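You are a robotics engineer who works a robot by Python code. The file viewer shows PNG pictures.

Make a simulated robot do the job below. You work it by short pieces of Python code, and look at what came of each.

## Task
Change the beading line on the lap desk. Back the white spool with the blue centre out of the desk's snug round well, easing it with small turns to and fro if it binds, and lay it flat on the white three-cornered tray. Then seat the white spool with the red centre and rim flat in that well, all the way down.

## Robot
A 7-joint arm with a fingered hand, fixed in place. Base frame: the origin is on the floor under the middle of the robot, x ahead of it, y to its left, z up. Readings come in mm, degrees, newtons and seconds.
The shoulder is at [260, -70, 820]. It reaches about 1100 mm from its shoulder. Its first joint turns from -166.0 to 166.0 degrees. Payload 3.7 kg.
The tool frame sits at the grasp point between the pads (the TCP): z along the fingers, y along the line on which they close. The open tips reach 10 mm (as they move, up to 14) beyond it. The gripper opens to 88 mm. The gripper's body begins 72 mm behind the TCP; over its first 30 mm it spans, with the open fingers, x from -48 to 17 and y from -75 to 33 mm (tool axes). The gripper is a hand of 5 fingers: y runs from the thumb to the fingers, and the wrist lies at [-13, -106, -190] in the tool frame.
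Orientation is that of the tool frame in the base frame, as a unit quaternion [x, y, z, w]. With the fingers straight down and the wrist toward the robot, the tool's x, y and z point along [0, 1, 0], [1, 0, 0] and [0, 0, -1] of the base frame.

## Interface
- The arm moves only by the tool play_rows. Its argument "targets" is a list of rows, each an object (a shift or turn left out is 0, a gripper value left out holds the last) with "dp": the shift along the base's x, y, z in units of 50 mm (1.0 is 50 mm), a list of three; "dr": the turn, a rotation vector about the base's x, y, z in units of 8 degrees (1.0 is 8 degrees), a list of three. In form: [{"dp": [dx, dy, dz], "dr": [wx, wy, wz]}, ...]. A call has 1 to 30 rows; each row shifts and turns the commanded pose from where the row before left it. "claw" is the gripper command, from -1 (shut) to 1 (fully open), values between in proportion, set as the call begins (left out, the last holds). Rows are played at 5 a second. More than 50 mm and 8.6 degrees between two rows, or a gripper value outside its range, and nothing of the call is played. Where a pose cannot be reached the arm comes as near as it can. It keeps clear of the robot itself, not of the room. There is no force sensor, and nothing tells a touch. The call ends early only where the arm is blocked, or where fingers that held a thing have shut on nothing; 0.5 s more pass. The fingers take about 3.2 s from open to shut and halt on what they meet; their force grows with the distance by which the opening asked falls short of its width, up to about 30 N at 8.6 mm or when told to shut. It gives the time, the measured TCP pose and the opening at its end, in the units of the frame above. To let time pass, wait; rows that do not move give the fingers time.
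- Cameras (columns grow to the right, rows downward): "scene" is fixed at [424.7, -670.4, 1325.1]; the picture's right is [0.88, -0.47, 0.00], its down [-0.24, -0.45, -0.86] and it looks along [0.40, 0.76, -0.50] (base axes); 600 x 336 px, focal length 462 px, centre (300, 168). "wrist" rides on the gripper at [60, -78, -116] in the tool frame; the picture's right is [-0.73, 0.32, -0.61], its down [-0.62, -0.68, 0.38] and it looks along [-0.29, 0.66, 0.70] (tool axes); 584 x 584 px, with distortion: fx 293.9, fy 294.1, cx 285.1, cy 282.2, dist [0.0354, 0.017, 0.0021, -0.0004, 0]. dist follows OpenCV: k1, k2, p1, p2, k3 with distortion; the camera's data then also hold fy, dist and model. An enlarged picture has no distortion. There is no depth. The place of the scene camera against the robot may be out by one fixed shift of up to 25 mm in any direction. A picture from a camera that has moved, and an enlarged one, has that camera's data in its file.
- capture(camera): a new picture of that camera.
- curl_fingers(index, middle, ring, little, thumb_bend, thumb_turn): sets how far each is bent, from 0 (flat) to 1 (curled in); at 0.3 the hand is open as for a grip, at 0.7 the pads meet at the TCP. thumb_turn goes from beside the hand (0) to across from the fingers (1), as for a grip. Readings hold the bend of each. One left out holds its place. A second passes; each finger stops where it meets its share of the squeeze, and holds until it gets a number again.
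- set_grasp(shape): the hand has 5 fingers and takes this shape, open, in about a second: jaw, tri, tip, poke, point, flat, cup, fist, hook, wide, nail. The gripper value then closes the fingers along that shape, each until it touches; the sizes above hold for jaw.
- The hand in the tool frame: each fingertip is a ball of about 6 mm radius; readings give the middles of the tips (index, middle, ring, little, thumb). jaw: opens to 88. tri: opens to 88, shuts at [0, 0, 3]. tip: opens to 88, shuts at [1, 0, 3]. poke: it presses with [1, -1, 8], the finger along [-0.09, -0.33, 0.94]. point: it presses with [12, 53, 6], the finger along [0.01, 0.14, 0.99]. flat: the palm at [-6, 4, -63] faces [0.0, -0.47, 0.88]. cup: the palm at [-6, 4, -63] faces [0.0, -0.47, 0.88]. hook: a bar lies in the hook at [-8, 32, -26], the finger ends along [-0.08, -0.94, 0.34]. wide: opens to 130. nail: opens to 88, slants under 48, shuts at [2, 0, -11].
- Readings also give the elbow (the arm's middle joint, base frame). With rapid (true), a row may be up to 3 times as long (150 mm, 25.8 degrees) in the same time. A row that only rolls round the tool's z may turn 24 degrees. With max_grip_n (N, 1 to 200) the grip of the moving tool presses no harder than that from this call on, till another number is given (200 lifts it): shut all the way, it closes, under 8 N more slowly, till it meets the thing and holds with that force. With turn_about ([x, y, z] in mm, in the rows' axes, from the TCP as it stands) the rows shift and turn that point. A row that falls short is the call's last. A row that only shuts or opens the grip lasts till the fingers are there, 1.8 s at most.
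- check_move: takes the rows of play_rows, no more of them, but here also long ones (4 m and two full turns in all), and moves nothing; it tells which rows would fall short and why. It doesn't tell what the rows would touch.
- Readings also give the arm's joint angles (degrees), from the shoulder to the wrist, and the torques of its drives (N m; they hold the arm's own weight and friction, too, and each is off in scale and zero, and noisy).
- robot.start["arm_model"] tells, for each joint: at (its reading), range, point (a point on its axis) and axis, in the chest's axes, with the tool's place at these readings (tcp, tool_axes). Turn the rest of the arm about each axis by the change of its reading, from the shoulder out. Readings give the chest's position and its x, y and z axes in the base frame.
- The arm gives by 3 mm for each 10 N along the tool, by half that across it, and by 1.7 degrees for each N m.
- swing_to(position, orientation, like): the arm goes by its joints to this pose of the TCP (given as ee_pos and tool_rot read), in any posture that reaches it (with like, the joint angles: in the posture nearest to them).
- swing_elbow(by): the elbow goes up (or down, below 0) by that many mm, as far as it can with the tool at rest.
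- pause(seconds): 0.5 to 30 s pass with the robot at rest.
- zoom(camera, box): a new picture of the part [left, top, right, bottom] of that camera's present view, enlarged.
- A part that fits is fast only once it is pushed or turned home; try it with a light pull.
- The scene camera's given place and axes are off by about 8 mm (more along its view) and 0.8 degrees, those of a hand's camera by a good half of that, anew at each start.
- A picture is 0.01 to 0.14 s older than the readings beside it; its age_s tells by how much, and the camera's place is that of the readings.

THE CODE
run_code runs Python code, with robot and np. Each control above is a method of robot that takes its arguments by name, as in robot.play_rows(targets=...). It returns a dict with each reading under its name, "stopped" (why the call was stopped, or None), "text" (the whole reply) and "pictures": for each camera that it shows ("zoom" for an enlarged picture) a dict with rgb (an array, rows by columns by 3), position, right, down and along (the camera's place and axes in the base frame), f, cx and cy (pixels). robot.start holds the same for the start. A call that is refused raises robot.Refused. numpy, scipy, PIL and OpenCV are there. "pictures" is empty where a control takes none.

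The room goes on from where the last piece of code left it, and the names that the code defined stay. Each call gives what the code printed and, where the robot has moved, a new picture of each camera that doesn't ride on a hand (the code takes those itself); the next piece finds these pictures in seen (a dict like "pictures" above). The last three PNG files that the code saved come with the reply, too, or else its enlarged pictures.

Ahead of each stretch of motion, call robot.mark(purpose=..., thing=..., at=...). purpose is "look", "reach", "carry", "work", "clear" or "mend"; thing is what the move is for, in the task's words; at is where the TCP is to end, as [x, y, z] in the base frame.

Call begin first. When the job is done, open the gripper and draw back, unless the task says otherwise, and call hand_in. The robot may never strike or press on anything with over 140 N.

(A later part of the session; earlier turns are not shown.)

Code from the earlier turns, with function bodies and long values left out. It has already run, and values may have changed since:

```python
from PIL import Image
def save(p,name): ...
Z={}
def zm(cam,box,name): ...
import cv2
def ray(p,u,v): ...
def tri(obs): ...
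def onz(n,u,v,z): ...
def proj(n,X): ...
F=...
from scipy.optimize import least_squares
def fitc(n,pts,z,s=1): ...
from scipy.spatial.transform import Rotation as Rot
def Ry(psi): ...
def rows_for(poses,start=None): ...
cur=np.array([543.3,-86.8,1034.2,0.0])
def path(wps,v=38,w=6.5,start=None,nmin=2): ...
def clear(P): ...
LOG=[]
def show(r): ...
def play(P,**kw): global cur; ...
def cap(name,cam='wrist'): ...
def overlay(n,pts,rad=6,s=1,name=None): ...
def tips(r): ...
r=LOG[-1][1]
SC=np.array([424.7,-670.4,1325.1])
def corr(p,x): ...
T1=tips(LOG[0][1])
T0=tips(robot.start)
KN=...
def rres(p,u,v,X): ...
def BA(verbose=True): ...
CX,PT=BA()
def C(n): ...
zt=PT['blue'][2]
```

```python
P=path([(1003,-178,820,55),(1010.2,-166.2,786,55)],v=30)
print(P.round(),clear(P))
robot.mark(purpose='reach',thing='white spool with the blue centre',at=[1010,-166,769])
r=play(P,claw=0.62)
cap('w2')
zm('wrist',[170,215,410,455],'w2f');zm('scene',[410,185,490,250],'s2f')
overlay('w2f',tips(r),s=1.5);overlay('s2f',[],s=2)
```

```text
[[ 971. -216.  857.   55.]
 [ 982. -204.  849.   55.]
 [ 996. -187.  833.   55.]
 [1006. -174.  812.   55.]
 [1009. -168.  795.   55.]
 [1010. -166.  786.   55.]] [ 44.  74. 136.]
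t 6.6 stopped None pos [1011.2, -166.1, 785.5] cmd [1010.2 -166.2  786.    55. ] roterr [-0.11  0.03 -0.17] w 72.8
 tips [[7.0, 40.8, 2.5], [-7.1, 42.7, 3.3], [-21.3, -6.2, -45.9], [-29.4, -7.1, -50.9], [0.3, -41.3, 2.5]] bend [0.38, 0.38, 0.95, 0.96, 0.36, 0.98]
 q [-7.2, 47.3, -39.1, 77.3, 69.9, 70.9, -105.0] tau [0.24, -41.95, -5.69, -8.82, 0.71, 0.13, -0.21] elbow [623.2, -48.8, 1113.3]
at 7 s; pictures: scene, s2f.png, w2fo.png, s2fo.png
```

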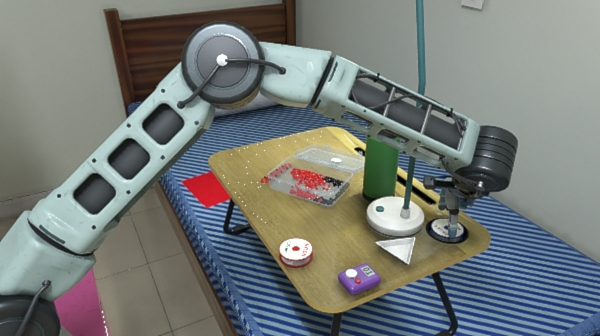

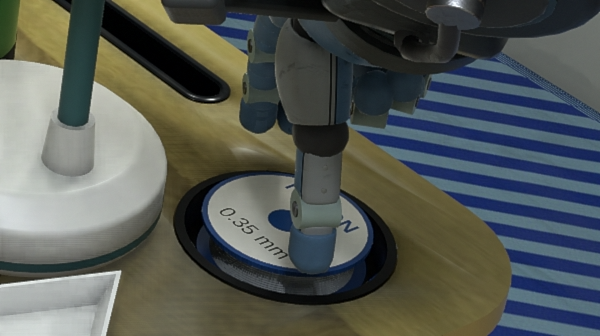

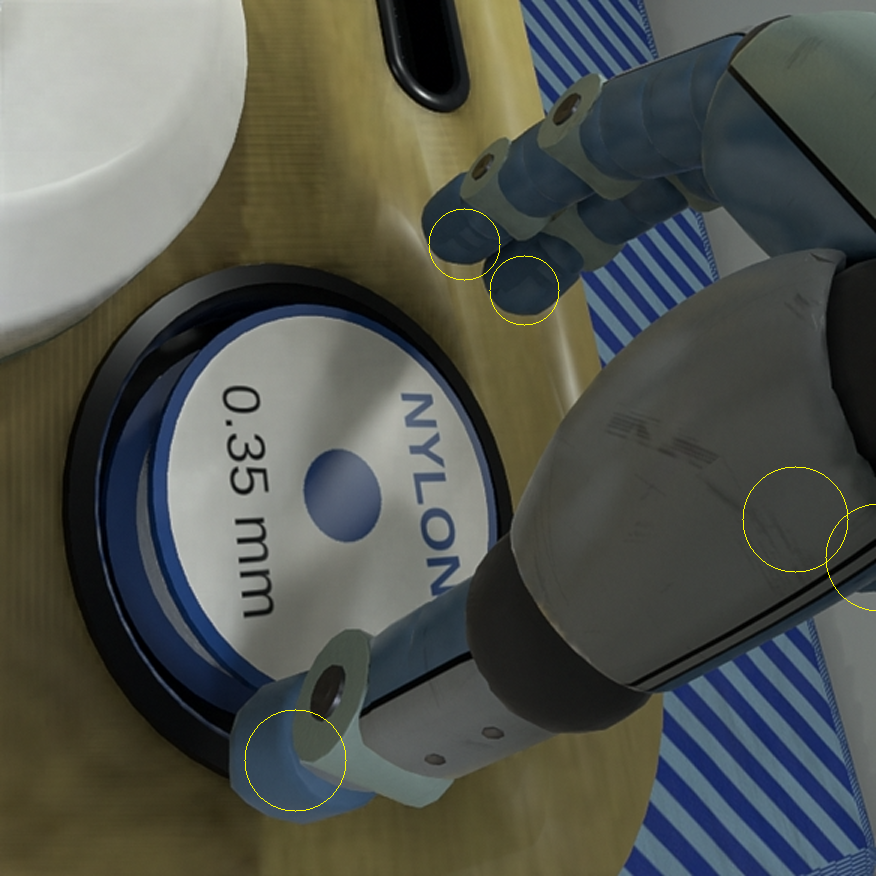

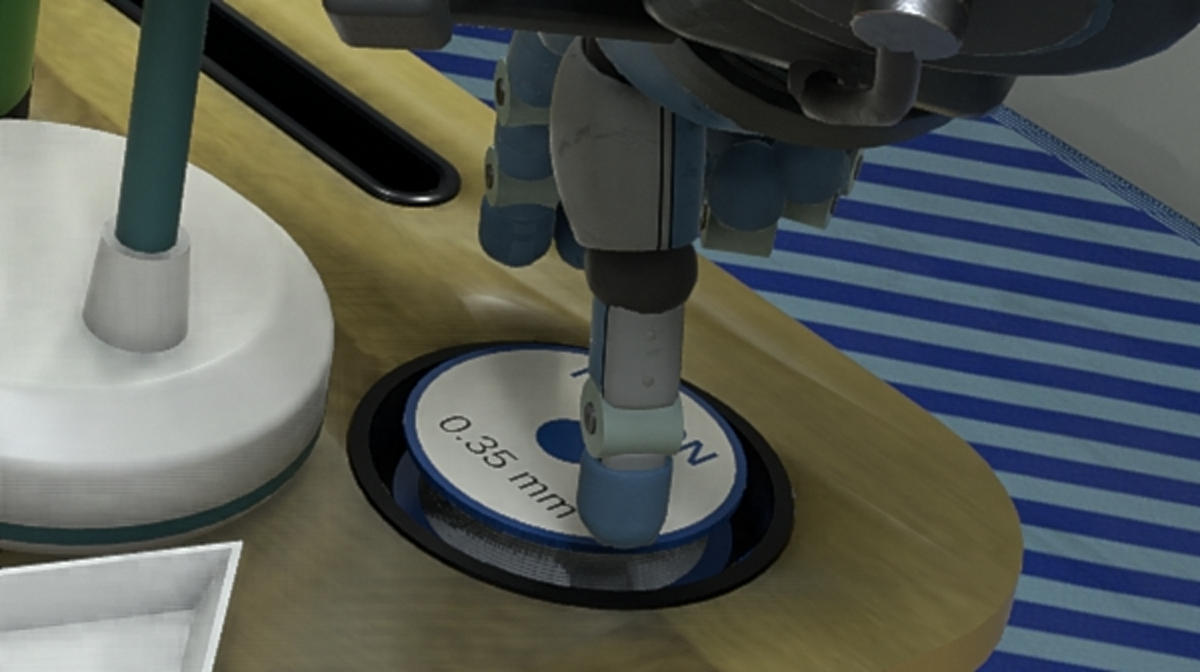

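```python
F['blue'].append(('w2f',342.5/1.5,495.5/1.5))
T2=tips(LOG[1][1])
KN+=[('w2f',461/1.5,230/1.5,T2[0],1.2),('w2f',523/1.5,280/1.5,T2[1],1.2),('w2f',285/1.5,760/1.5,T2[4],1.2),
 ('s2f',257.5,117.5,T2[0],1.2),('s2f',311,257,T2[4],1.2)]
CX,PT=BA()
zt=PT['blue'][2]
print('top',fitc(C('w2f'),[(154,480),(195,355),(305,305),(420,357),(485,470),(497,530),(245,665),(180,590)],zt,1.5))
for dz in (5,6,7,8):
  print(dz,'well outer',fitc(C('w2f'),[(69,490),(120,335),(270,264),(400,312),(500,460),(190,745),(105,640)],zt-dz,1.5))
print(Z['w2']['position']-Ry(55)@np.array([60,-78,-116]),Z['w1']['position']-Ry(55)@np.array([60,-78,-116]),Z['w0']['position']-Ry(0)@np.array([60,-78,-116]))
print('tips by tri',tri([(C('w2f'),461/1.5,230/1.5),(C('s2f'),257.5,117.5)]),T2[0].round(1),tri([(C('w2f'),285/1.5,760/1.5),(C('s2f'),311,257)]),T2[4].round(1))
```

```text
cam [-1.88  0.66  2.88 -0.11 -0.23  0.14  1.   -0.07  0.32 -0.17 -0.58  0.16] rms 0.58 max 1.59
blue [1011.2 -166.   764.9] [1.2 0.8 1.5]
red [715.1 -95.7 778.3] [1.  1.  1.3]
lampbtn [907.4 -83.8 794.6] [0.9 0.9 1.2]
trayA [ 857.7 -140.   769.4] [0.9 0.9 1.2]
trayB [ 933.1 -164.   769. ] [1.  0.8 1.3]
cntW [ 765.5 -199.2  783.2] [1.1 1.  1.3]
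cntR [ 765.3 -219.   783.4] [1.1 1.  1.3]
stem [ 937.8 -124.5  810.2] [0.9 0.8 1.2]
trayC [ 874.3 -217.5  770. ] [1.1 1.  1.5]
top (array([1010.2, -165.2,   30.2]), np.float64(0.74))
5 well outer (array([1009.4, -165.5,   39.5]), np.float64(0.32))
6 well outer (array([1010.1, -165.3,   39.8]), np.float64(0.32))
7 well outer (array([1010.7, -165.1,   40.1]), np.float64(0.33))
8 well outer (array([1011.4, -164.9,   40.3]), np.float64(0.33))
[1008.58808469 -164.62072673  785.7       ] [ 963.18808469 -220.32072673  862.1       ] [ 542.7  -85.8 1034.5]
tips by tri (array([1030.4, -125.8,  780.8]), [0.6, 0.6]) [1029.  -128.7  782.9] (array([ 987.4, -200. ,  780.5]), [0.5, 0.5]) [ 987.2 -199.7  783.1]
at 7 s; pictures: none, as the robot has not moved
```

```python
P=np.array([(1010.5,-166.2,779,55),(1010.7,-166.2,773,55),(1010.7,-166.2,770,55),(1010.7,-166.2,768.5,55)])
r=play(P)
cap('w3')
zm('wrist',[170,215,410,455],'w3f');zm('scene',[415,200,480,250],'s3f')
overlay('w3f',tips(r),s=1.5);overlay('s3f',[],s=2)
```

```text
t 7.6 stopped None pos [1011.0, -165.2, 770.7] cmd [1010.7 -166.2  768.5   55. ] roterr [ 0.    0.   -0.17] w 72.7
 tips [[7.0, 40.8, 2.5], [-7.1, 42.7, 3.3], [-21.3, -6.2, -45.9], [-29.4, -7.1, -50.9], [0.3, -41.3, 2.5]] bend [0.38, 0.38, 0.95, 0.96, 0.36, 0.98]
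 q [-6.9, 47.9, -38.2, 78.1, 70.6, 69.8, -106.3] tau [0.7, -40.06, -5.56, -7.38, 0.37, 0.11, -0.15] elbow [630.1, -51.7, 1111.0]
at 8 s; pictures: scene, s3f.png, w3fo.png, s3fo.png
```

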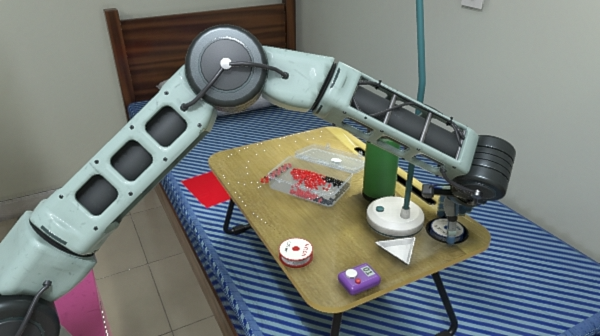

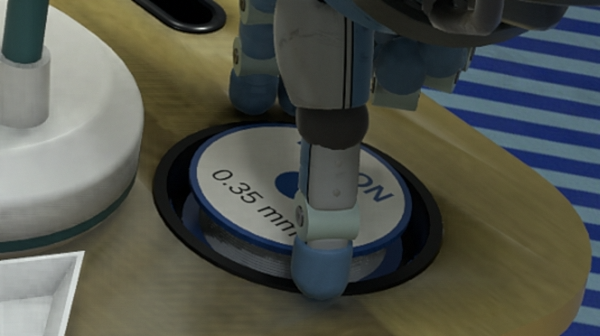

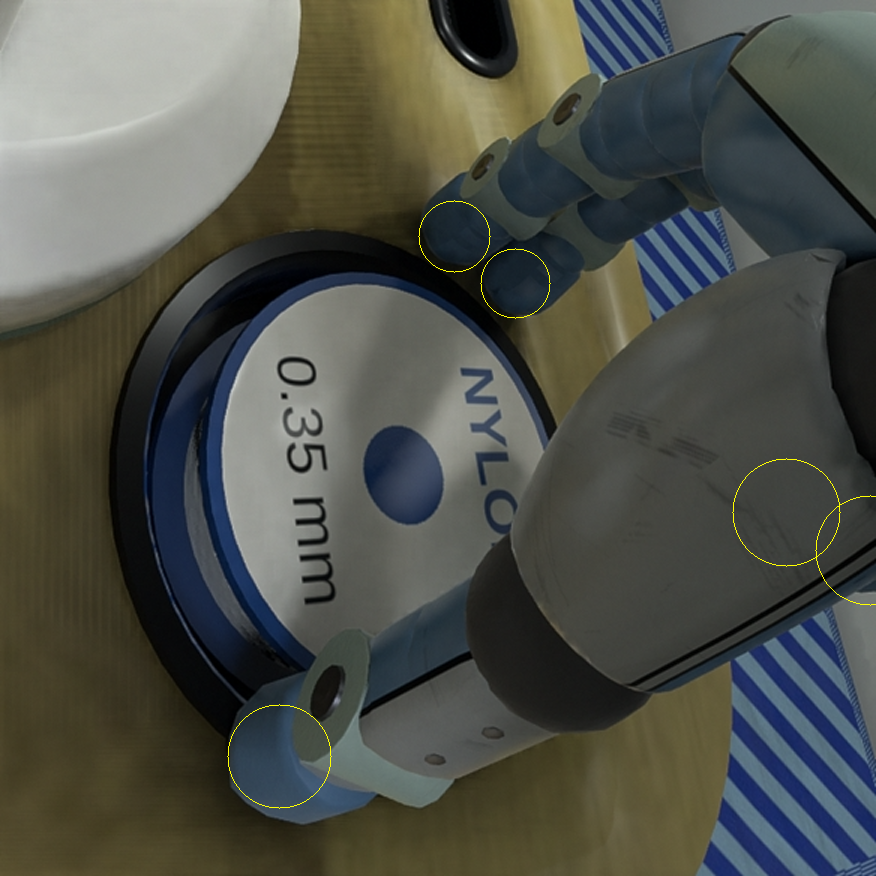

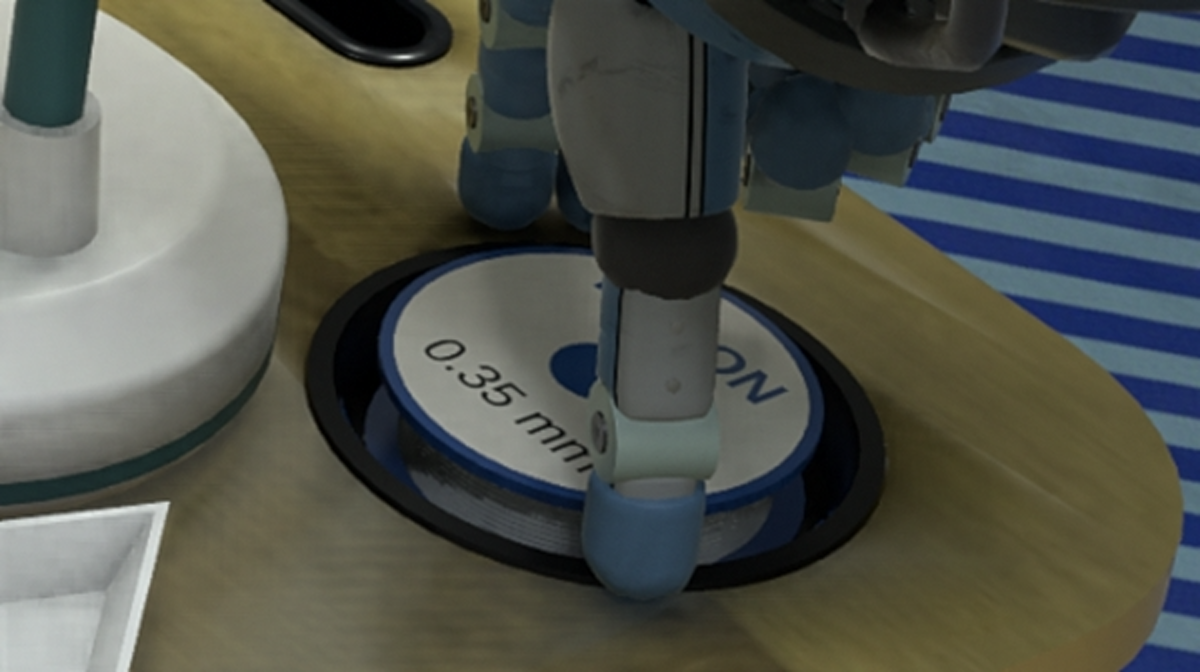

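```python
print(Z['w3']['position']-Ry(55)@np.array([60,-78,-116]))
print(tri([(C('w2f'),328/1.5,692/1.5),(C('s2f'),589/2,415/2)]),tri([(C('w3f'),328/1.5,692/1.5),(C('s3f'),599/2,432/2)]))
r=play(np.array([cur]),claw=0.1)
cap('w4')
zm('wrist',[170,215,410,455],'w4f');zm('scene',[415,200,480,250],'s4f')
overlay('w4f',tips(r),s=1.5);overlay('s4f',[],s=2)
```

```text
[1010.38808469 -164.52072673  770.1       ]
(array([ 981.5, -193.6,  800.5]), [0.5, 0.5]) (array([ 983.2, -193. ,  783.8]), [0.6, 0.6])
t 8.9 stopped None pos [1011.1, -165.2, 770.7] cmd [1010.7 -166.2  768.5   55. ] roterr [ 0.07 -0.14 -0.17] w 49.9
 tips [[8.1, 32.7, 4.0], [-7.1, 32.7, 3.5], [-21.3, -7.0, -50.7], [-29.6, -6.6, -55.0], [0.3, -34.2, 3.6]] bend [0.45, 0.46, 0.98, 0.99, 0.48, 0.99]
 q [-6.9, 47.9, -38.2, 78.2, 70.6, 69.7, -106.3] tau [0.36, -39.04, -5.85, -7.65, 0.09, 0.26, -0.1] elbow [630.1, -51.7, 1111.0]
at 9 s; pictures: scene, s4f.png, w4fo.png, s4fo.png
```

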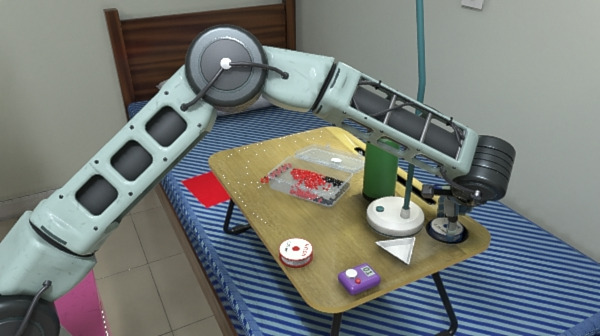

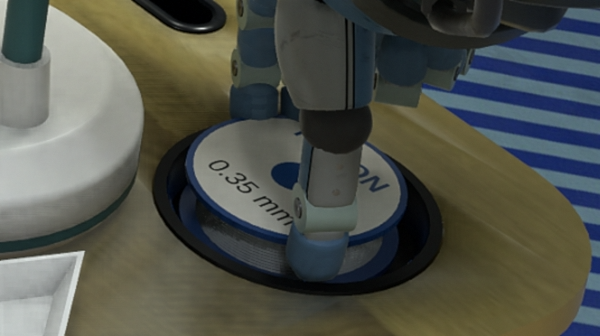

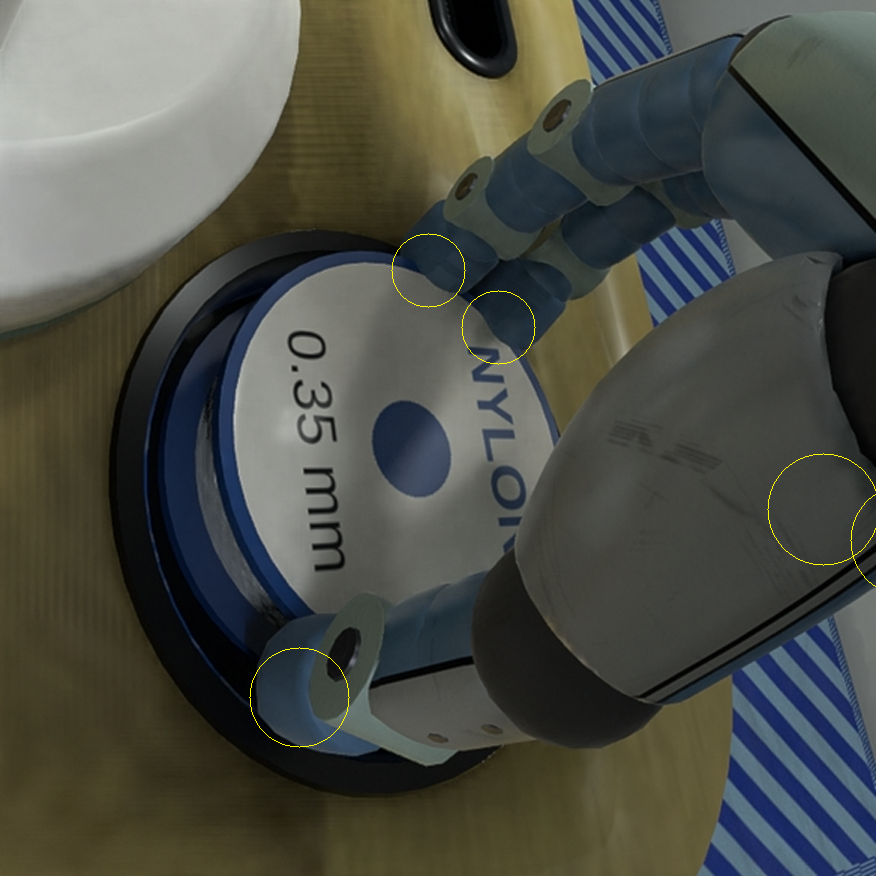

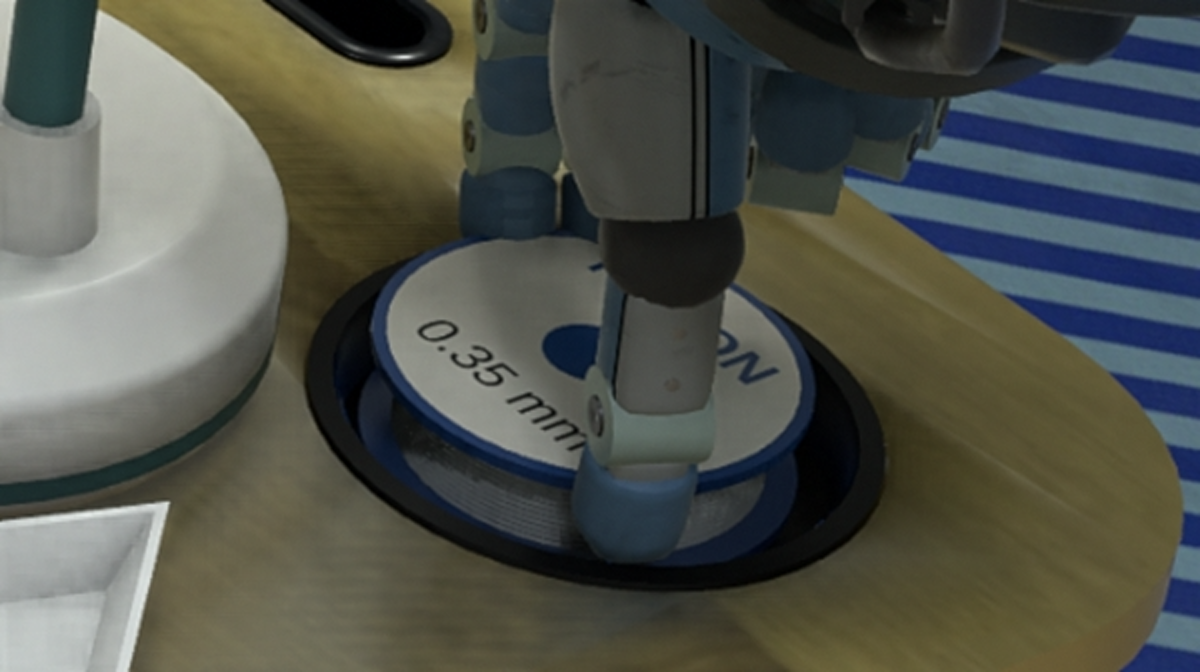

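```python
def fit3(obs,r=30.6,c0=(1011,-166,766)):
    # obs: list of (cam,pts,scale); circle of radius r, free centre+tilt
    def fun(x):
        n=np.array([np.tan(np.radians(x[3])),np.tan(np.radians(x[4])),1]);n/=np.linalg.norm(n);out=[]
        for ob in obs:
            cam,pts,s=ob[:3];rr=ob[3] if len(ob)>3 else r
            for u,v in pts:
                o,d=ray(cam,(u+.5)/s-.5,(v+.5)/s-.5);X=o+d*((x[:3]-o)@n)/(d@n)
                if rr==0: out+=list((X-x[:3])[:2])
                else: out.append(np.linalg.norm(X-x[:3])-rr)
        return out
    s=least_squares(fun,[*c0,0,0]);return s.x.round(1),np.abs(s.fun).max().round(2)
print('before',tri([(C('w3f'),403/1.5,475/1.5),(C('s3f'),596/2,371/2)]))
print('after',tri([(C('w4f'),412/1.5,448/1.5),(C('s4f'),589/2,353/2)]))
print(fit3([(C('w3f'),[(207,450),(255,318),(360,272),(480,330),(545,440),(300,655),(235,570)],1.5),(C('s3f'),[(380,335),(430,270),(530,247),(770,320),(823,410),(770,482),(560,490),(440,430)],2)]))
print(fit3([(C('w4f'),[(219,420),(270,290),(370,251),(555,425),(300,610),(245,535)],1.5),(C('s4f'),[(371,325),(420,256),(760,303),(815,390),(760,461),(560,473),(430,412)],2)]))
```

```text
before (array([1011.2, -166.4,  766. ]), [0.6, 0.6])
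after (array([1013.6, -162.6,  765.8]), [0.6, 0.6])
(array([1012.8, -165.4,  764.5,    0.5,    0.2]), np.float64(0.75))
(array([1015.1, -161.4,  764.3,   -0.1,    0.6]), np.float64(0.95))
at 9 s; pictures: none, as the robot has not moved
```

```python
for nm,uv in (('index',(507/2,190/2)),('thumb',(641/2,548/2))):
    X=onz(C('s3f'),*uv,765);print(nm,X.round(1),(Ry(55).T@(X-np.array([1011.2,-166.4,765]))).round(1))
zm('wrist',[265,255,335,325],'w4a');zm('scene',[432,208,462,226],'s4a');zm('wrist',[220,360,300,440],'w4b')
for n in ('w4a','s4a','w4b'):
    im=Z[n]['rgb'].astype(float);im=(255*(im/255)**0.6).astype(np.uint8);Image.fromarray(im).resize((int(im.shape[1]*1.5),int(im.shape[0]*1.5)),Image.LANCZOS).save(n+'g.png')
```

```text
index [1031.1 -125.8  765. ] [ 7.  44.7  0. ]
thumb [ 988.7 -198.8  765. ] [ -0.1 -39.5   0. ]
at 9 s; pictures: w4ag.png, s4ag.png, w4bg.png
```

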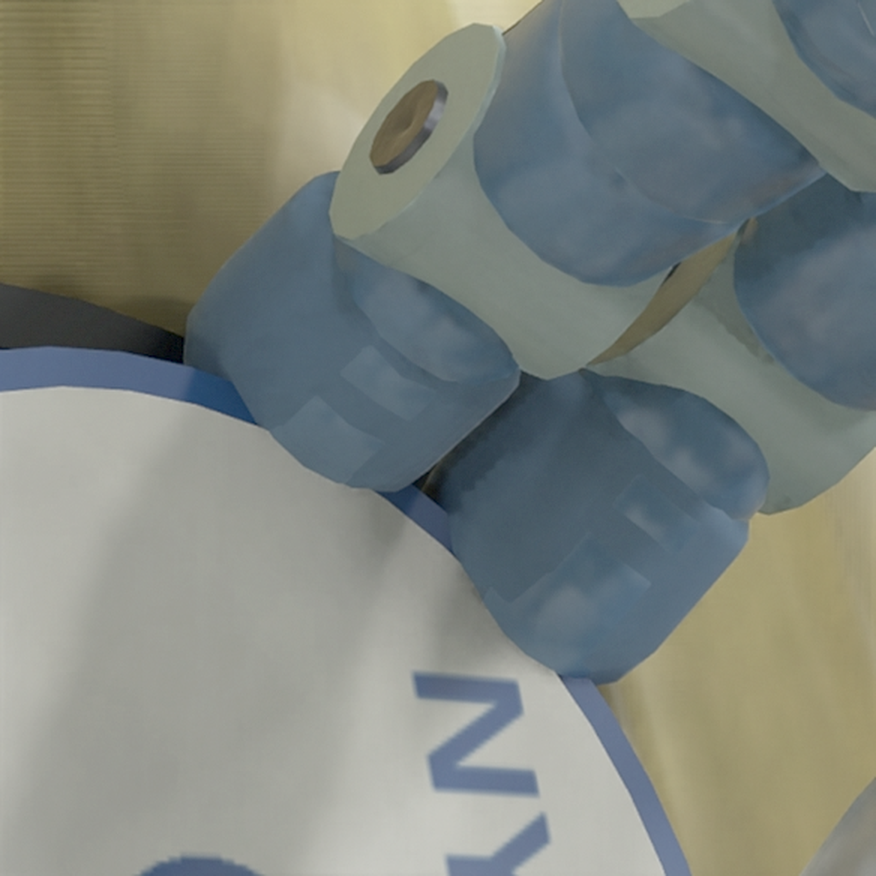

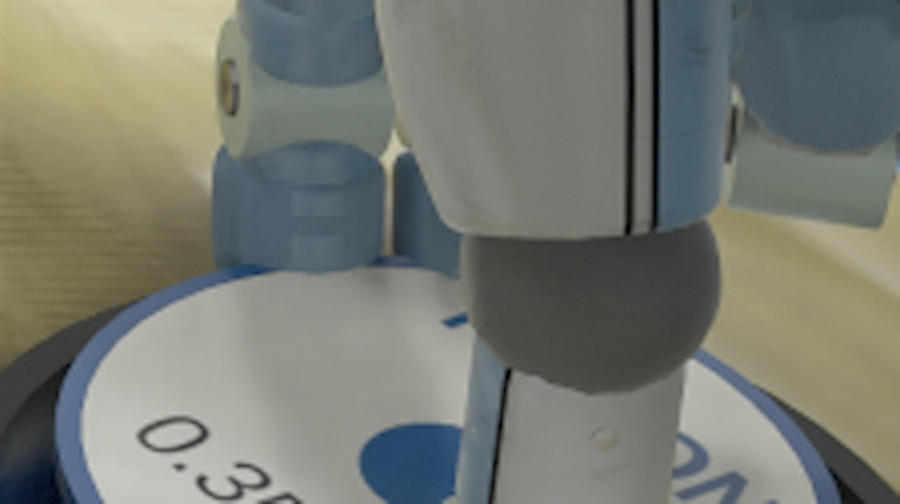

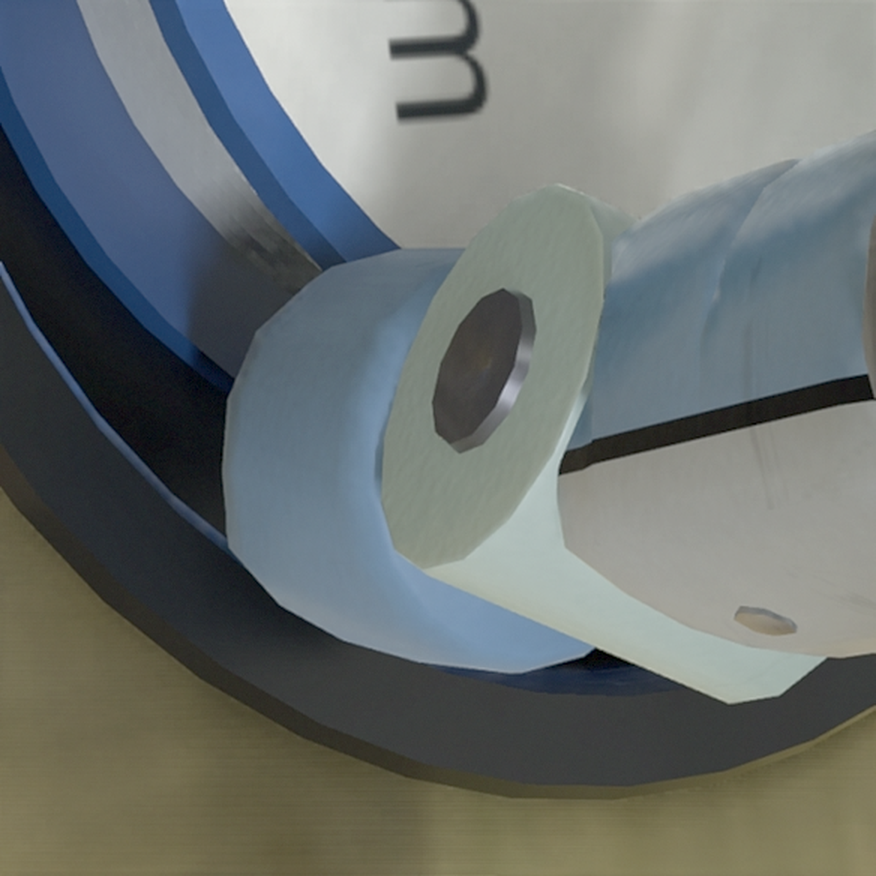

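```python
robot.mark(purpose='work',thing='white spool with the blue centre',at=[1009,-168.5,792])
P=np.array([(1010.4,-166.6,771,55),(1009.8,-167.5,774,55),(1009.2,-168.4,778,55),(1009,-168.6,782,55),(1009,-168.6,787,55),(1009,-168.6,792,55)])
r=play(P)
cap('w5')
zm('wrist',[170,215,410,455],'w5f');zm('scene',[415,195,480,245],'s5f')
overlay('w5f',[],s=1.5);overlay('s5f',[],s=2)
```

```text
t 10.6 stopped None pos [1008.2, -167.9, 791.5] cmd [1009.  -168.6  792.    55. ] roterr [-0.11  0.03 -0.02] w 53.2
 tips [[6.8, 31.4, 2.8], [-7.7, 32.5, 3.5], [-20.8, -3.1, -54.8], [-31.0, -4.2, -59.2], [-0.1, -36.2, 3.3]] bend [0.46, 0.47, 1.0, 1.0, 0.47, 0.99]
 q [-7.3, 46.8, -39.6, 77.3, 69.7, 71.5, -104.8] tau [0.16, -40.98, -5.89, -8.54, 0.7, 0.23, -0.17] elbow [619.4, -48.8, 1114.0]
at 11 s; pictures: scene, s5f.png, w5fo.png, s5fo.png
```

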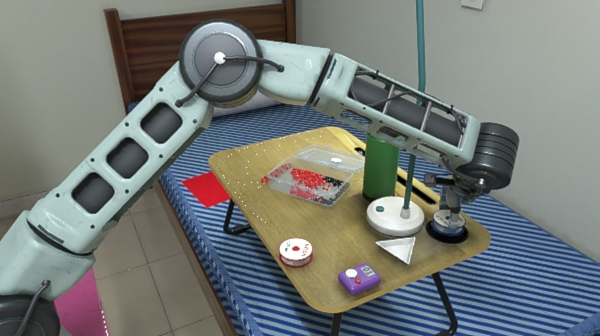

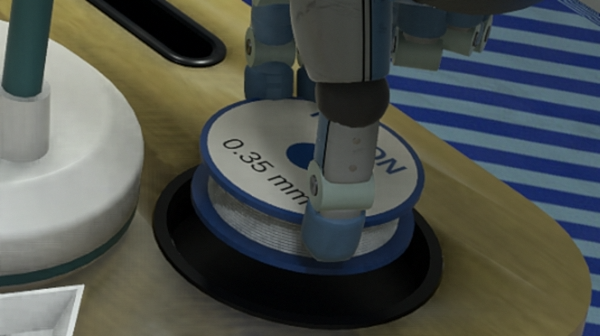

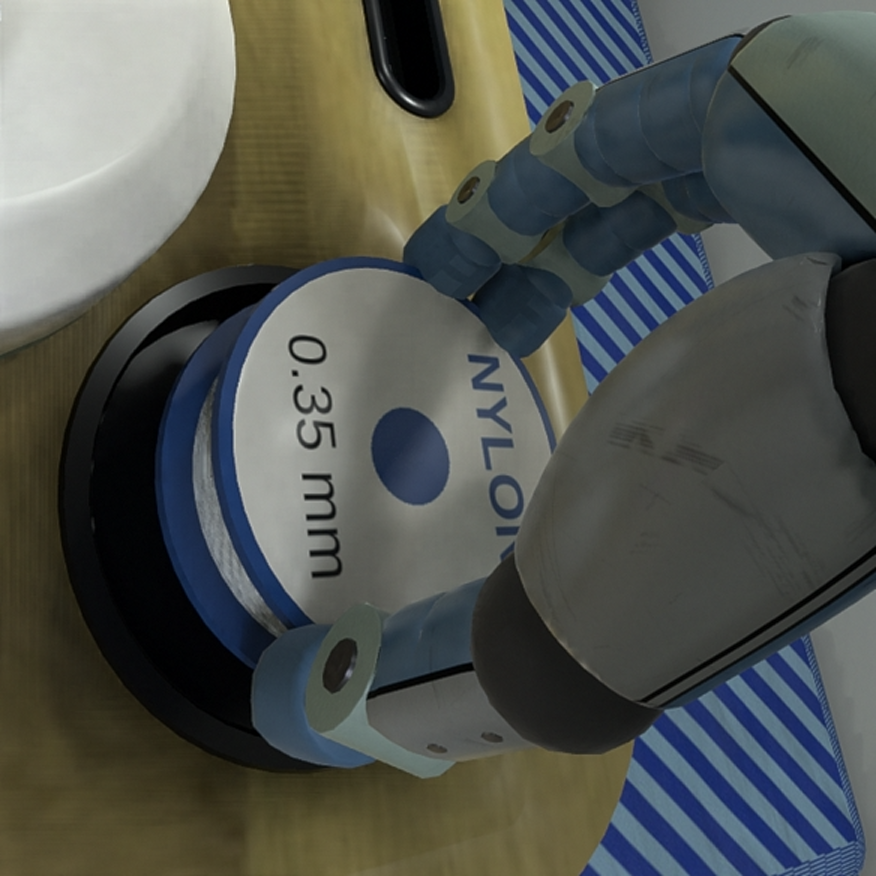

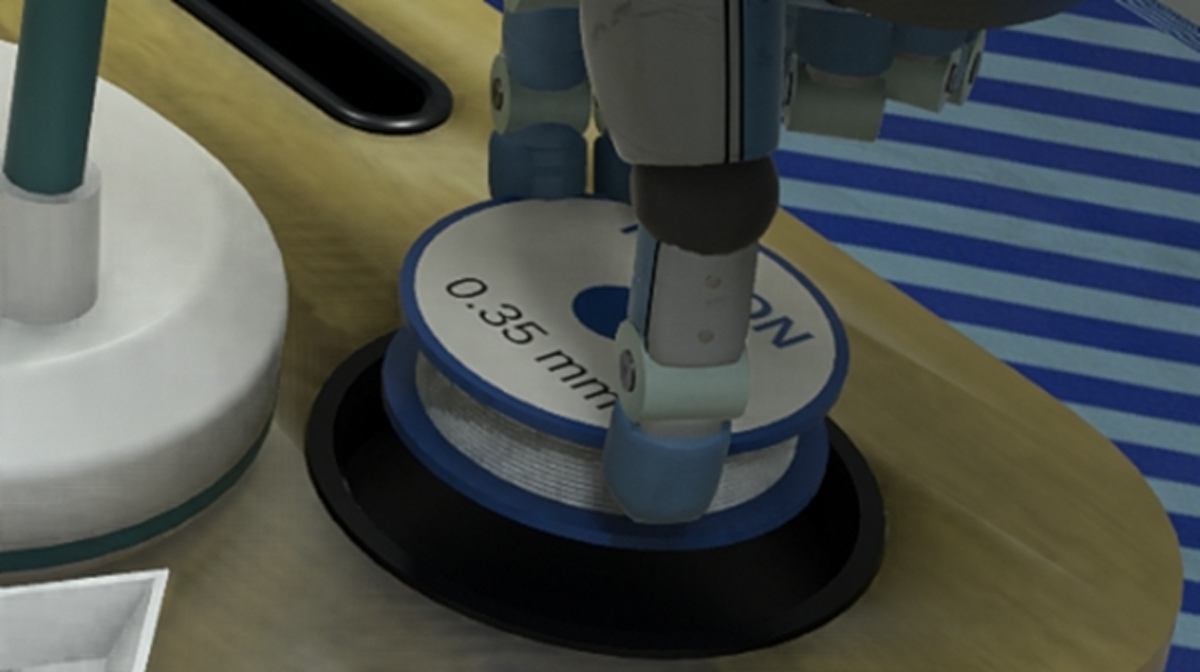

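```python
c=tri([(C('w5f'),410.5/1.5,456/1.5),(C('s5f'),620/2,314/2)]);print(c)
top=fit3([(C('w5f'),[(220,440),(270,297),(365,257),(553,440),(300,618),(245,540)],1.5),(C('s5f'),[(401,280),(445,216),(790,259),(849,350),(790,425),(590,429),(460,369)],2)],c0=(1011,-166,786));print(top)
low=fit3([(C('w5f'),[(161,480),(190,365),(235,318),(185,580),(245,657)],1.5),(C('s5f'),[(382,375),(420,450),(520,514),(680,539),(780,510),(829,445)],2)],c0=(1011,-166,770));print(low)
print('tcp cam',Z['w5']['position']-Ry(55)@np.array([60,-78,-116]))
print('offset in tool (cmd)',Ry(55).T@(c[0]-cur[:3]),Ry(55).T@(top[0][:3]-cur[:3]))
TR=(PT['trayA']+PT['trayB']+PT['trayC'])/3;print(TR)
print('lamp',fitc(C('sa'),[(153,98),(165,122),(200,141),(245,147),(290,141),(318,122)],758),fitc(C('w1b'),[(168,200),(200,265),(270,320),(340,340),(400,336)],758))
STEM=PT['stem'][:2]
P=path([(1003,-186,812,54),(965,-222,820,38),(912,-210,818,5),(888,-175,806,-12)],v=30)
print(P.round(),clear(P))
print([round(float(np.linalg.norm(q[:2]-[938,-95])-56-31)) for q in P])
print(robot.check_move(targets=rows_for([(q[:3],Ry(q[3])) for q in P],start=(cur[:3],Ry(cur[3]))))['text'])
```

```text
(array([1011.9, -166.6,  788.6]), [1.3, 1.3])
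(array([1014.5, -164.4,  786.1,    0.4,   -0. ]), np.float64(1.35))
(array([1013.7, -165.3,  771.2,   -4.6,   -0.3]), np.float64(1.75))
tcp cam [1009.88808469 -167.52072673  793.8       ]
offset in tool (cmd) [-1.22838806  3.30167575  3.4       ] [-2.09631521  6.59510899  5.9       ]
[ 888.39597065 -173.8151635   769.44799606]
lamp (array([938.8, -92.1,  55.8]), np.float64(1.64)) (array([937.4, -94.1,  55.2]), np.float64(0.16))
[[1008. -174.  799.   55.]
 [1003. -186.  812.   54.]
 [ 988. -207.  817.   49.]
 [ 974. -218.  819.   43.]
 [ 962. -222.  820.   36.]
 [ 951. -221.  820.   30.]
 [ 941. -220.  820.   24.]
 [ 932. -217.  819.   18.]
 [ 923. -214.  819.   12.]
 [ 914. -211.  818.    6.]
 [ 905. -204.  816.    0.]
 [ 896. -191.  812.   -6.]
 [ 891. -180.  808.  -10.]
 [ 888. -175.  806.  -12.]] [ 29.  82. 145.]
[18, 25, 35, 42, 42, 40, 38, 36, 33, 31, 27, 18, 11, 7]
every row is in reach
fingertips at the last pose, as now bent (base frame): [[920.0, -174.0, 803.0], [917.0, -189.0, 803.0], [880.0, -194.0, 861.0], [877.0, -204.0, 865.0], [852.0, -167.0, 803.0]]
at 11 s; pictures: scene
```

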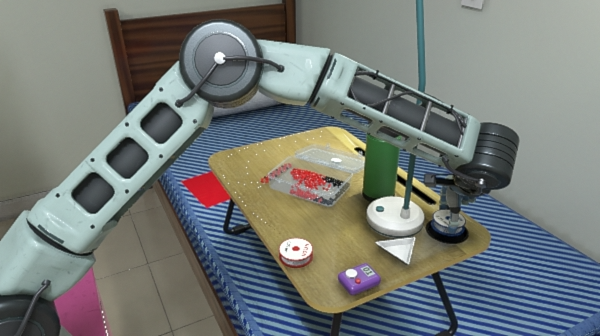

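```python
P=path([(1003,-188,812,53),(965,-220,820,35),(915,-212,818,6),(886.5,-176.5,803,-12)],v=30)
print(P.round(),clear(P))
robot.mark(purpose='carry',thing='white spool with the blue centre',at=[886.5,-176.5,792])
r=play(P)
cap('w6')
zm('wrist',[130,200,410,480],'w6f');zm('scene',[360,205,440,275],'s6f')
overlay('w6f',[],s=1.5);overlay('s6f',[],s=2)
```

```text
[[1008. -175.  800.   55.]
 [1002. -189.  812.   53.]
 [ 988. -207.  818.   46.]
 [ 975. -217.  820.   40.]
 [ 962. -220.  820.   33.]
 [ 950. -219.  820.   27.]
 [ 939. -218.  819.   20.]
 [ 928. -216.  819.   14.]
 [ 917. -213.  818.    7.]
 [ 907. -207.  816.    1.]
 [ 897. -193.  810.   -6.]
 [ 890. -182.  805.  -10.]
 [ 886. -176.  803.  -12.]] [ 31.  83. 146.]
t 13.7 stopped None pos [886.5, -175.3, 803.1] cmd [ 886.5 -176.5  803.   -12. ] roterr [ 0.02  0.16 -0.02] w 55.6
 tips [[8.2, 31.5, 3.2], [-7.3, 32.1, 2.4], [-20.8, -3.1, -54.8], [-31.0, -4.2, -59.2], [-0.1, -36.2, 3.3]] bend [0.46, 0.47, 1.0, 1.0, 0.44, 0.99]
 q [-36.0, 32.2, -60.7, 113.2, 74.6, 27.8, -61.3] tau [0.54, -26.7, -6.41, -8.57, 0.21, -0.12, -0.11] elbow [496.0, 55.1, 1205.8]
at 14 s; pictures: scene, s6f.png, w6fo.png, s6fo.png
```

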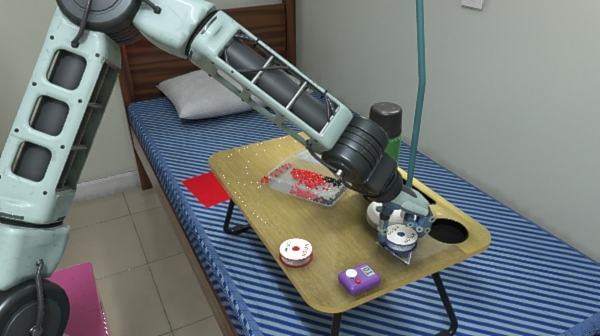

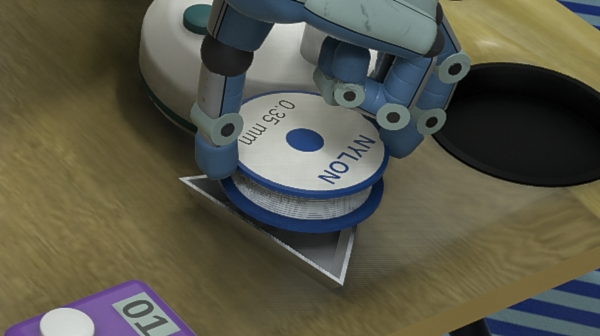

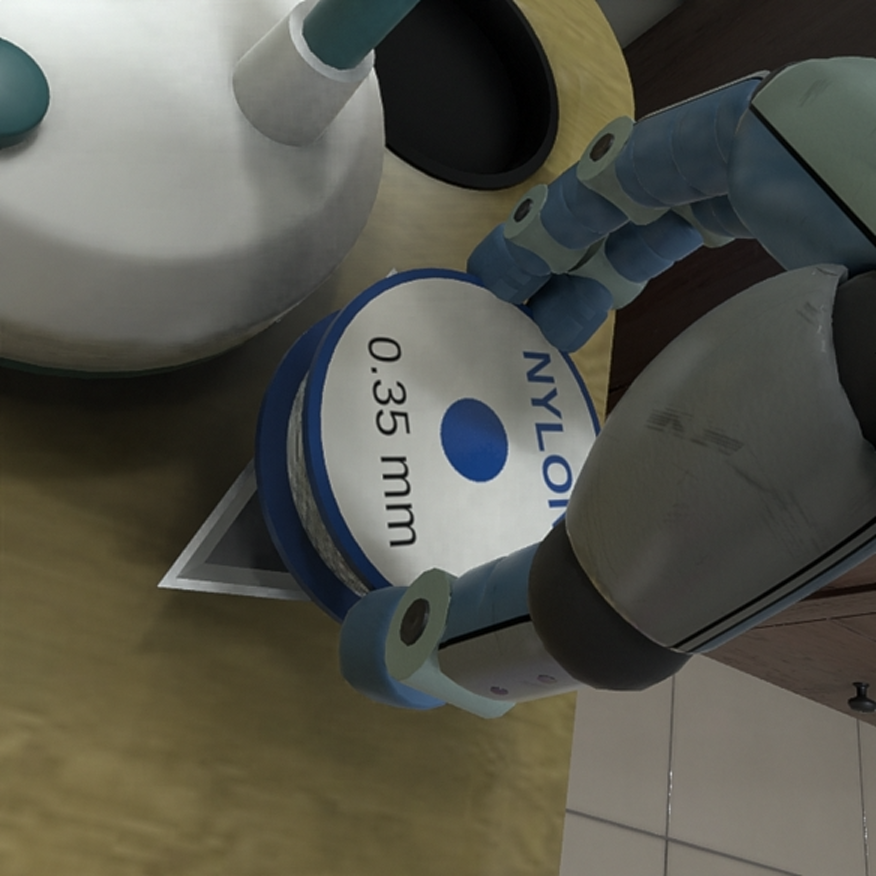

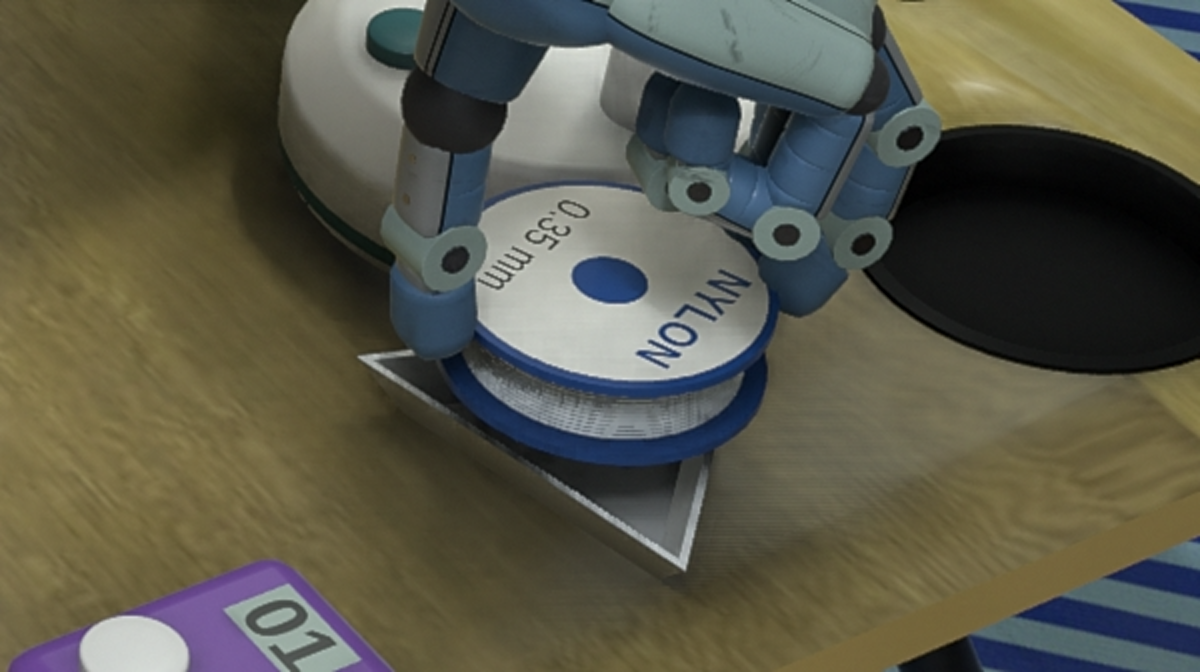

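```python
F['trayA']+=[('w6f',158/1.5,586/1.5),('s6f',358/2,357/2)];F['trayB'].append(('w6f',394/1.5,267/1.5));F['trayC'].append(('s6f',686/2,573/2))
F['blue'].append(('w3f',403/1.5,475/1.5))
HF={'held':[('w5f',410.5/1.5,456/1.5),('s5f',620/2,314/2),('w6f',474/1.5,440/1.5),('s6f',609/2,280/2)],
    'thax':[('w2f',328/1.5,692/1.5),('s2f',589/2,415/2),('w3f',328/1.5,692/1.5),('s3f',599/2,432/2)]}
POSE={0:(np.array([543.3,-86.8,1034.2,0]),robot.start)}
for i in range(6):POSE[i+1]=LOG[i]
def pid(n): return int(n[1]) if n[1].isdigit() and n[0] in 'ws' else 0
CAMT=np.array([60,-78,-116.])
def BA2():
    keys=list(F);hk=list(HF);ps=sorted(POSE)
    base={i:(POSE[i][0][:3]*(0 if i in(0,3,4) else 1)+np.array(POSE[i][1]['ee_pos'])+Z['w%d'%i]['position']-Ry(POSE[i][0][3])@CAMT)/(2 if i in(0,3,4) else 3) for i in ps}
    x0=np.r_[np.zeros(12),np.concatenate([tri(F[k])[0] for k in keys]),np.zeros(3*len(hk)),np.zeros(3*len(ps))]
    o1=12+3*len(keys);o2=o1+3*len(hk)
    def tcp(i,x): j=ps.index(i);return base[i]+x[o2+3*j:o2+3*j+3]
    def cam(n,x):
        p=dict(Z[n])
        if n[0]=='w': i=pid(n);p['position']=tcp(i,x)+Ry(POSE[i][0][3])@CAMT
        return corr(p,x)
    def fun(x):
        r=list(x[:3]/12)+list(x[3:6]/.7)+list(x[6:9]/3.5)+list(x[9:12]/.4)+list(x[o2:]/.6)
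        Cc={}
        def g(n):
            if n not in Cc:Cc[n]=cam(n,x)
            return Cc[n]
        for i,k in enumerate(keys):
            for n,u,v in F[k]: r+=[a/(.8 if n[0]=='w' and pid(n)==0 else .4) for a in rres(g(n),u,v,x[12+3*i:15+3*i])]
        for i,k in enumerate(hk):
            for n,u,v in HF[k]: r+=[a/.4 for a in rres(g(n),u,v,tcp(pid(n),x)+Ry(POSE[pid(n)][0][3])@x[o1+3*i:o1+3*i+3])]
        for n,u,v,X,s in KN:
            i=pid(n);r+=[a/(s*1.3) for a in rres(g(n),u,v,X-np.array(POSE[i][1]['ee_pos'])+tcp(i,x))]
        return np.array(r)
    s=least_squares(fun,x0);sd=np.sqrt(np.diag(np.linalg.inv(s.jac.T@s.jac)));x=s.x
    print('cam',x[:12].round(2),'rms',np.sqrt(np.mean(s.fun**2)).round(2),'max',np.abs(s.fun).max().round(2))
    for i,k in enumerate(keys+hk):print(k,x[12+3*i:15+3*i].round(1),sd[12+3*i:15+3*i].round(1))
    for i in ps:print(i,tcp(i,x).round(1),POSE[i][0])
    return x[:12],{k:x[12+3*i:15+3*i] for i,k in enumerate(keys+hk)},(lambda n:cam(n,x) if (n[0]!='w' or pid(n) in ps) else corr(Z[n],x))
CX,PT,C=BA2()
TR=(PT['trayA']+PT['trayB']+PT['trayC'])/3;print('tray',TR)
print('held',tri([(C('w6f'),474/1.5,440/1.5),(C('s6f'),609/2,280/2)]))
print(fit3([(C('w6f'),[(310,420),(355,302),(435,268),(597,420),(390,583),(332,510)],1.5),(C('s6f'),[(490,201),(575,182),(640,188),(779,305),(740,365),(640,386),(540,369),(480,326)],2)],c0=(888,-176,800)))
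print('bottom edge',[(z,fitc(C('s6f'),[(447,385),(490,428),(560,457),(630,466),(700,456),(750,425),(767,385)],z,2)) for z in (779,781,783)])
```

```text
cam [ 1.44  3.32  0.91  0.11 -0.47  0.1  -0.72 -1.59 -3.   -0.39 -0.24  0.12] rms 0.45 max 1.48
blue [1008.9 -167.6  768.2] [1.1 0.7 1.3]
red [714.5 -96.5 779.3] [1.  1.1 1.4]
lampbtn [905.8 -85.3 796.9] [0.8 0.8 1.2]
trayA [ 856.1 -141.4  771.9] [0.7 0.7 1. ]
trayB [ 931.1 -165.5  771.9] [0.7 0.6 1. ]
cntW [ 764.9 -200.6  784.8] [1.  1.  1.3]
cntR [ 764.7 -220.4  785. ] [1.1 1.  1.3]
stem [ 935.9 -125.6  812.1] [0.8 0.8 1.2]
trayC [ 872.8 -218.4  771.7] [0.9 0.8 1.1]
held [ 0.8 -0.5  1.2] [0.6 0.7 0.9]
thax [  8.  -40.8 -16.4] [0.7 0.9 1.1]
0 [ 543.1  -86.4 1034.1] [ 543.3  -86.8 1034.2    0. ]
1 [ 963.7 -220.6  861.3] [ 965. -222.  860.   55.]
2 [1010.3 -165.8  786.1] [1010.2 -166.2  786.    55. ]
3 [1010.5 -165.2  770. ] [1010.7 -166.2  768.5   55. ]
4 [1010.7 -164.9  770.4] [1010.7 -166.2  768.5   55. ]
5 [1009.  -168.   792.4] [1009.  -168.6  792.    55. ]
6 [ 886.7 -175.   803.6] [ 886.5 -176.5  803.   -12. ]
tray [ 886.66929294 -175.06488979  771.83788939]
held (array([ 886.5, -174. ,  802.2]), [0.1, 0.1])
(array([ 887. , -174.3,  802. ,    1.6,   -1.1]), np.float64(1.26))
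bottom edge [(779, (array([ 890.7, -169.4,   31.3]), np.float64(0.24))), (781, (array([ 889. , -171.3,   31.2]), np.float64(0.24))), (783, (array([ 887.3, -173.1,   31.1]), np.float64(0.24)))]
at 14 s; pictures: none, as the robot has not moved
```

```python
robot.mark(purpose='carry',thing='white spool with the blue centre',at=[886.5,-177.3,790.6])
P=np.array([(886.5,-177,798,-12),(886.5,-177.3,794,-12),(886.5,-177.3,791.8,-12),(886.5,-177.3,790.6,-12)])
r=play(P)
cap('w7');POSE[7]=LOG[-1]
zm('wrist',[130,200,410,480],'w7f');zm('scene',[360,205,440,275],'s7f')
overlay('w7f',[],s=1.5);overlay('s7f',[],s=2)
```

```text
t 15.0 stopped None pos [885.0, -176.7, 792.7] cmd [ 886.5 -177.3  790.6  -12. ] roterr [0.02 0.16 0.07] w 52.9
 tips [[7.1, 32.3, 3.2], [-7.3, 32.1, 2.4], [-20.8, -3.1, -54.8], [-31.0, -4.2, -59.2], [-0.1, -36.2, 3.3]] bend [0.46, 0.47, 1.0, 1.0, 0.46, 0.99]
 q [-34.5, 32.5, -58.7, 113.8, 77.0, 26.8, -64.1] tau [0.14, -26.98, -6.48, -8.38, 0.26, -0.15, -0.1] elbow [502.8, 50.5, 1200.9]
at 15 s; pictures: scene, s7f.png, w7fo.png, s7fo.png
```

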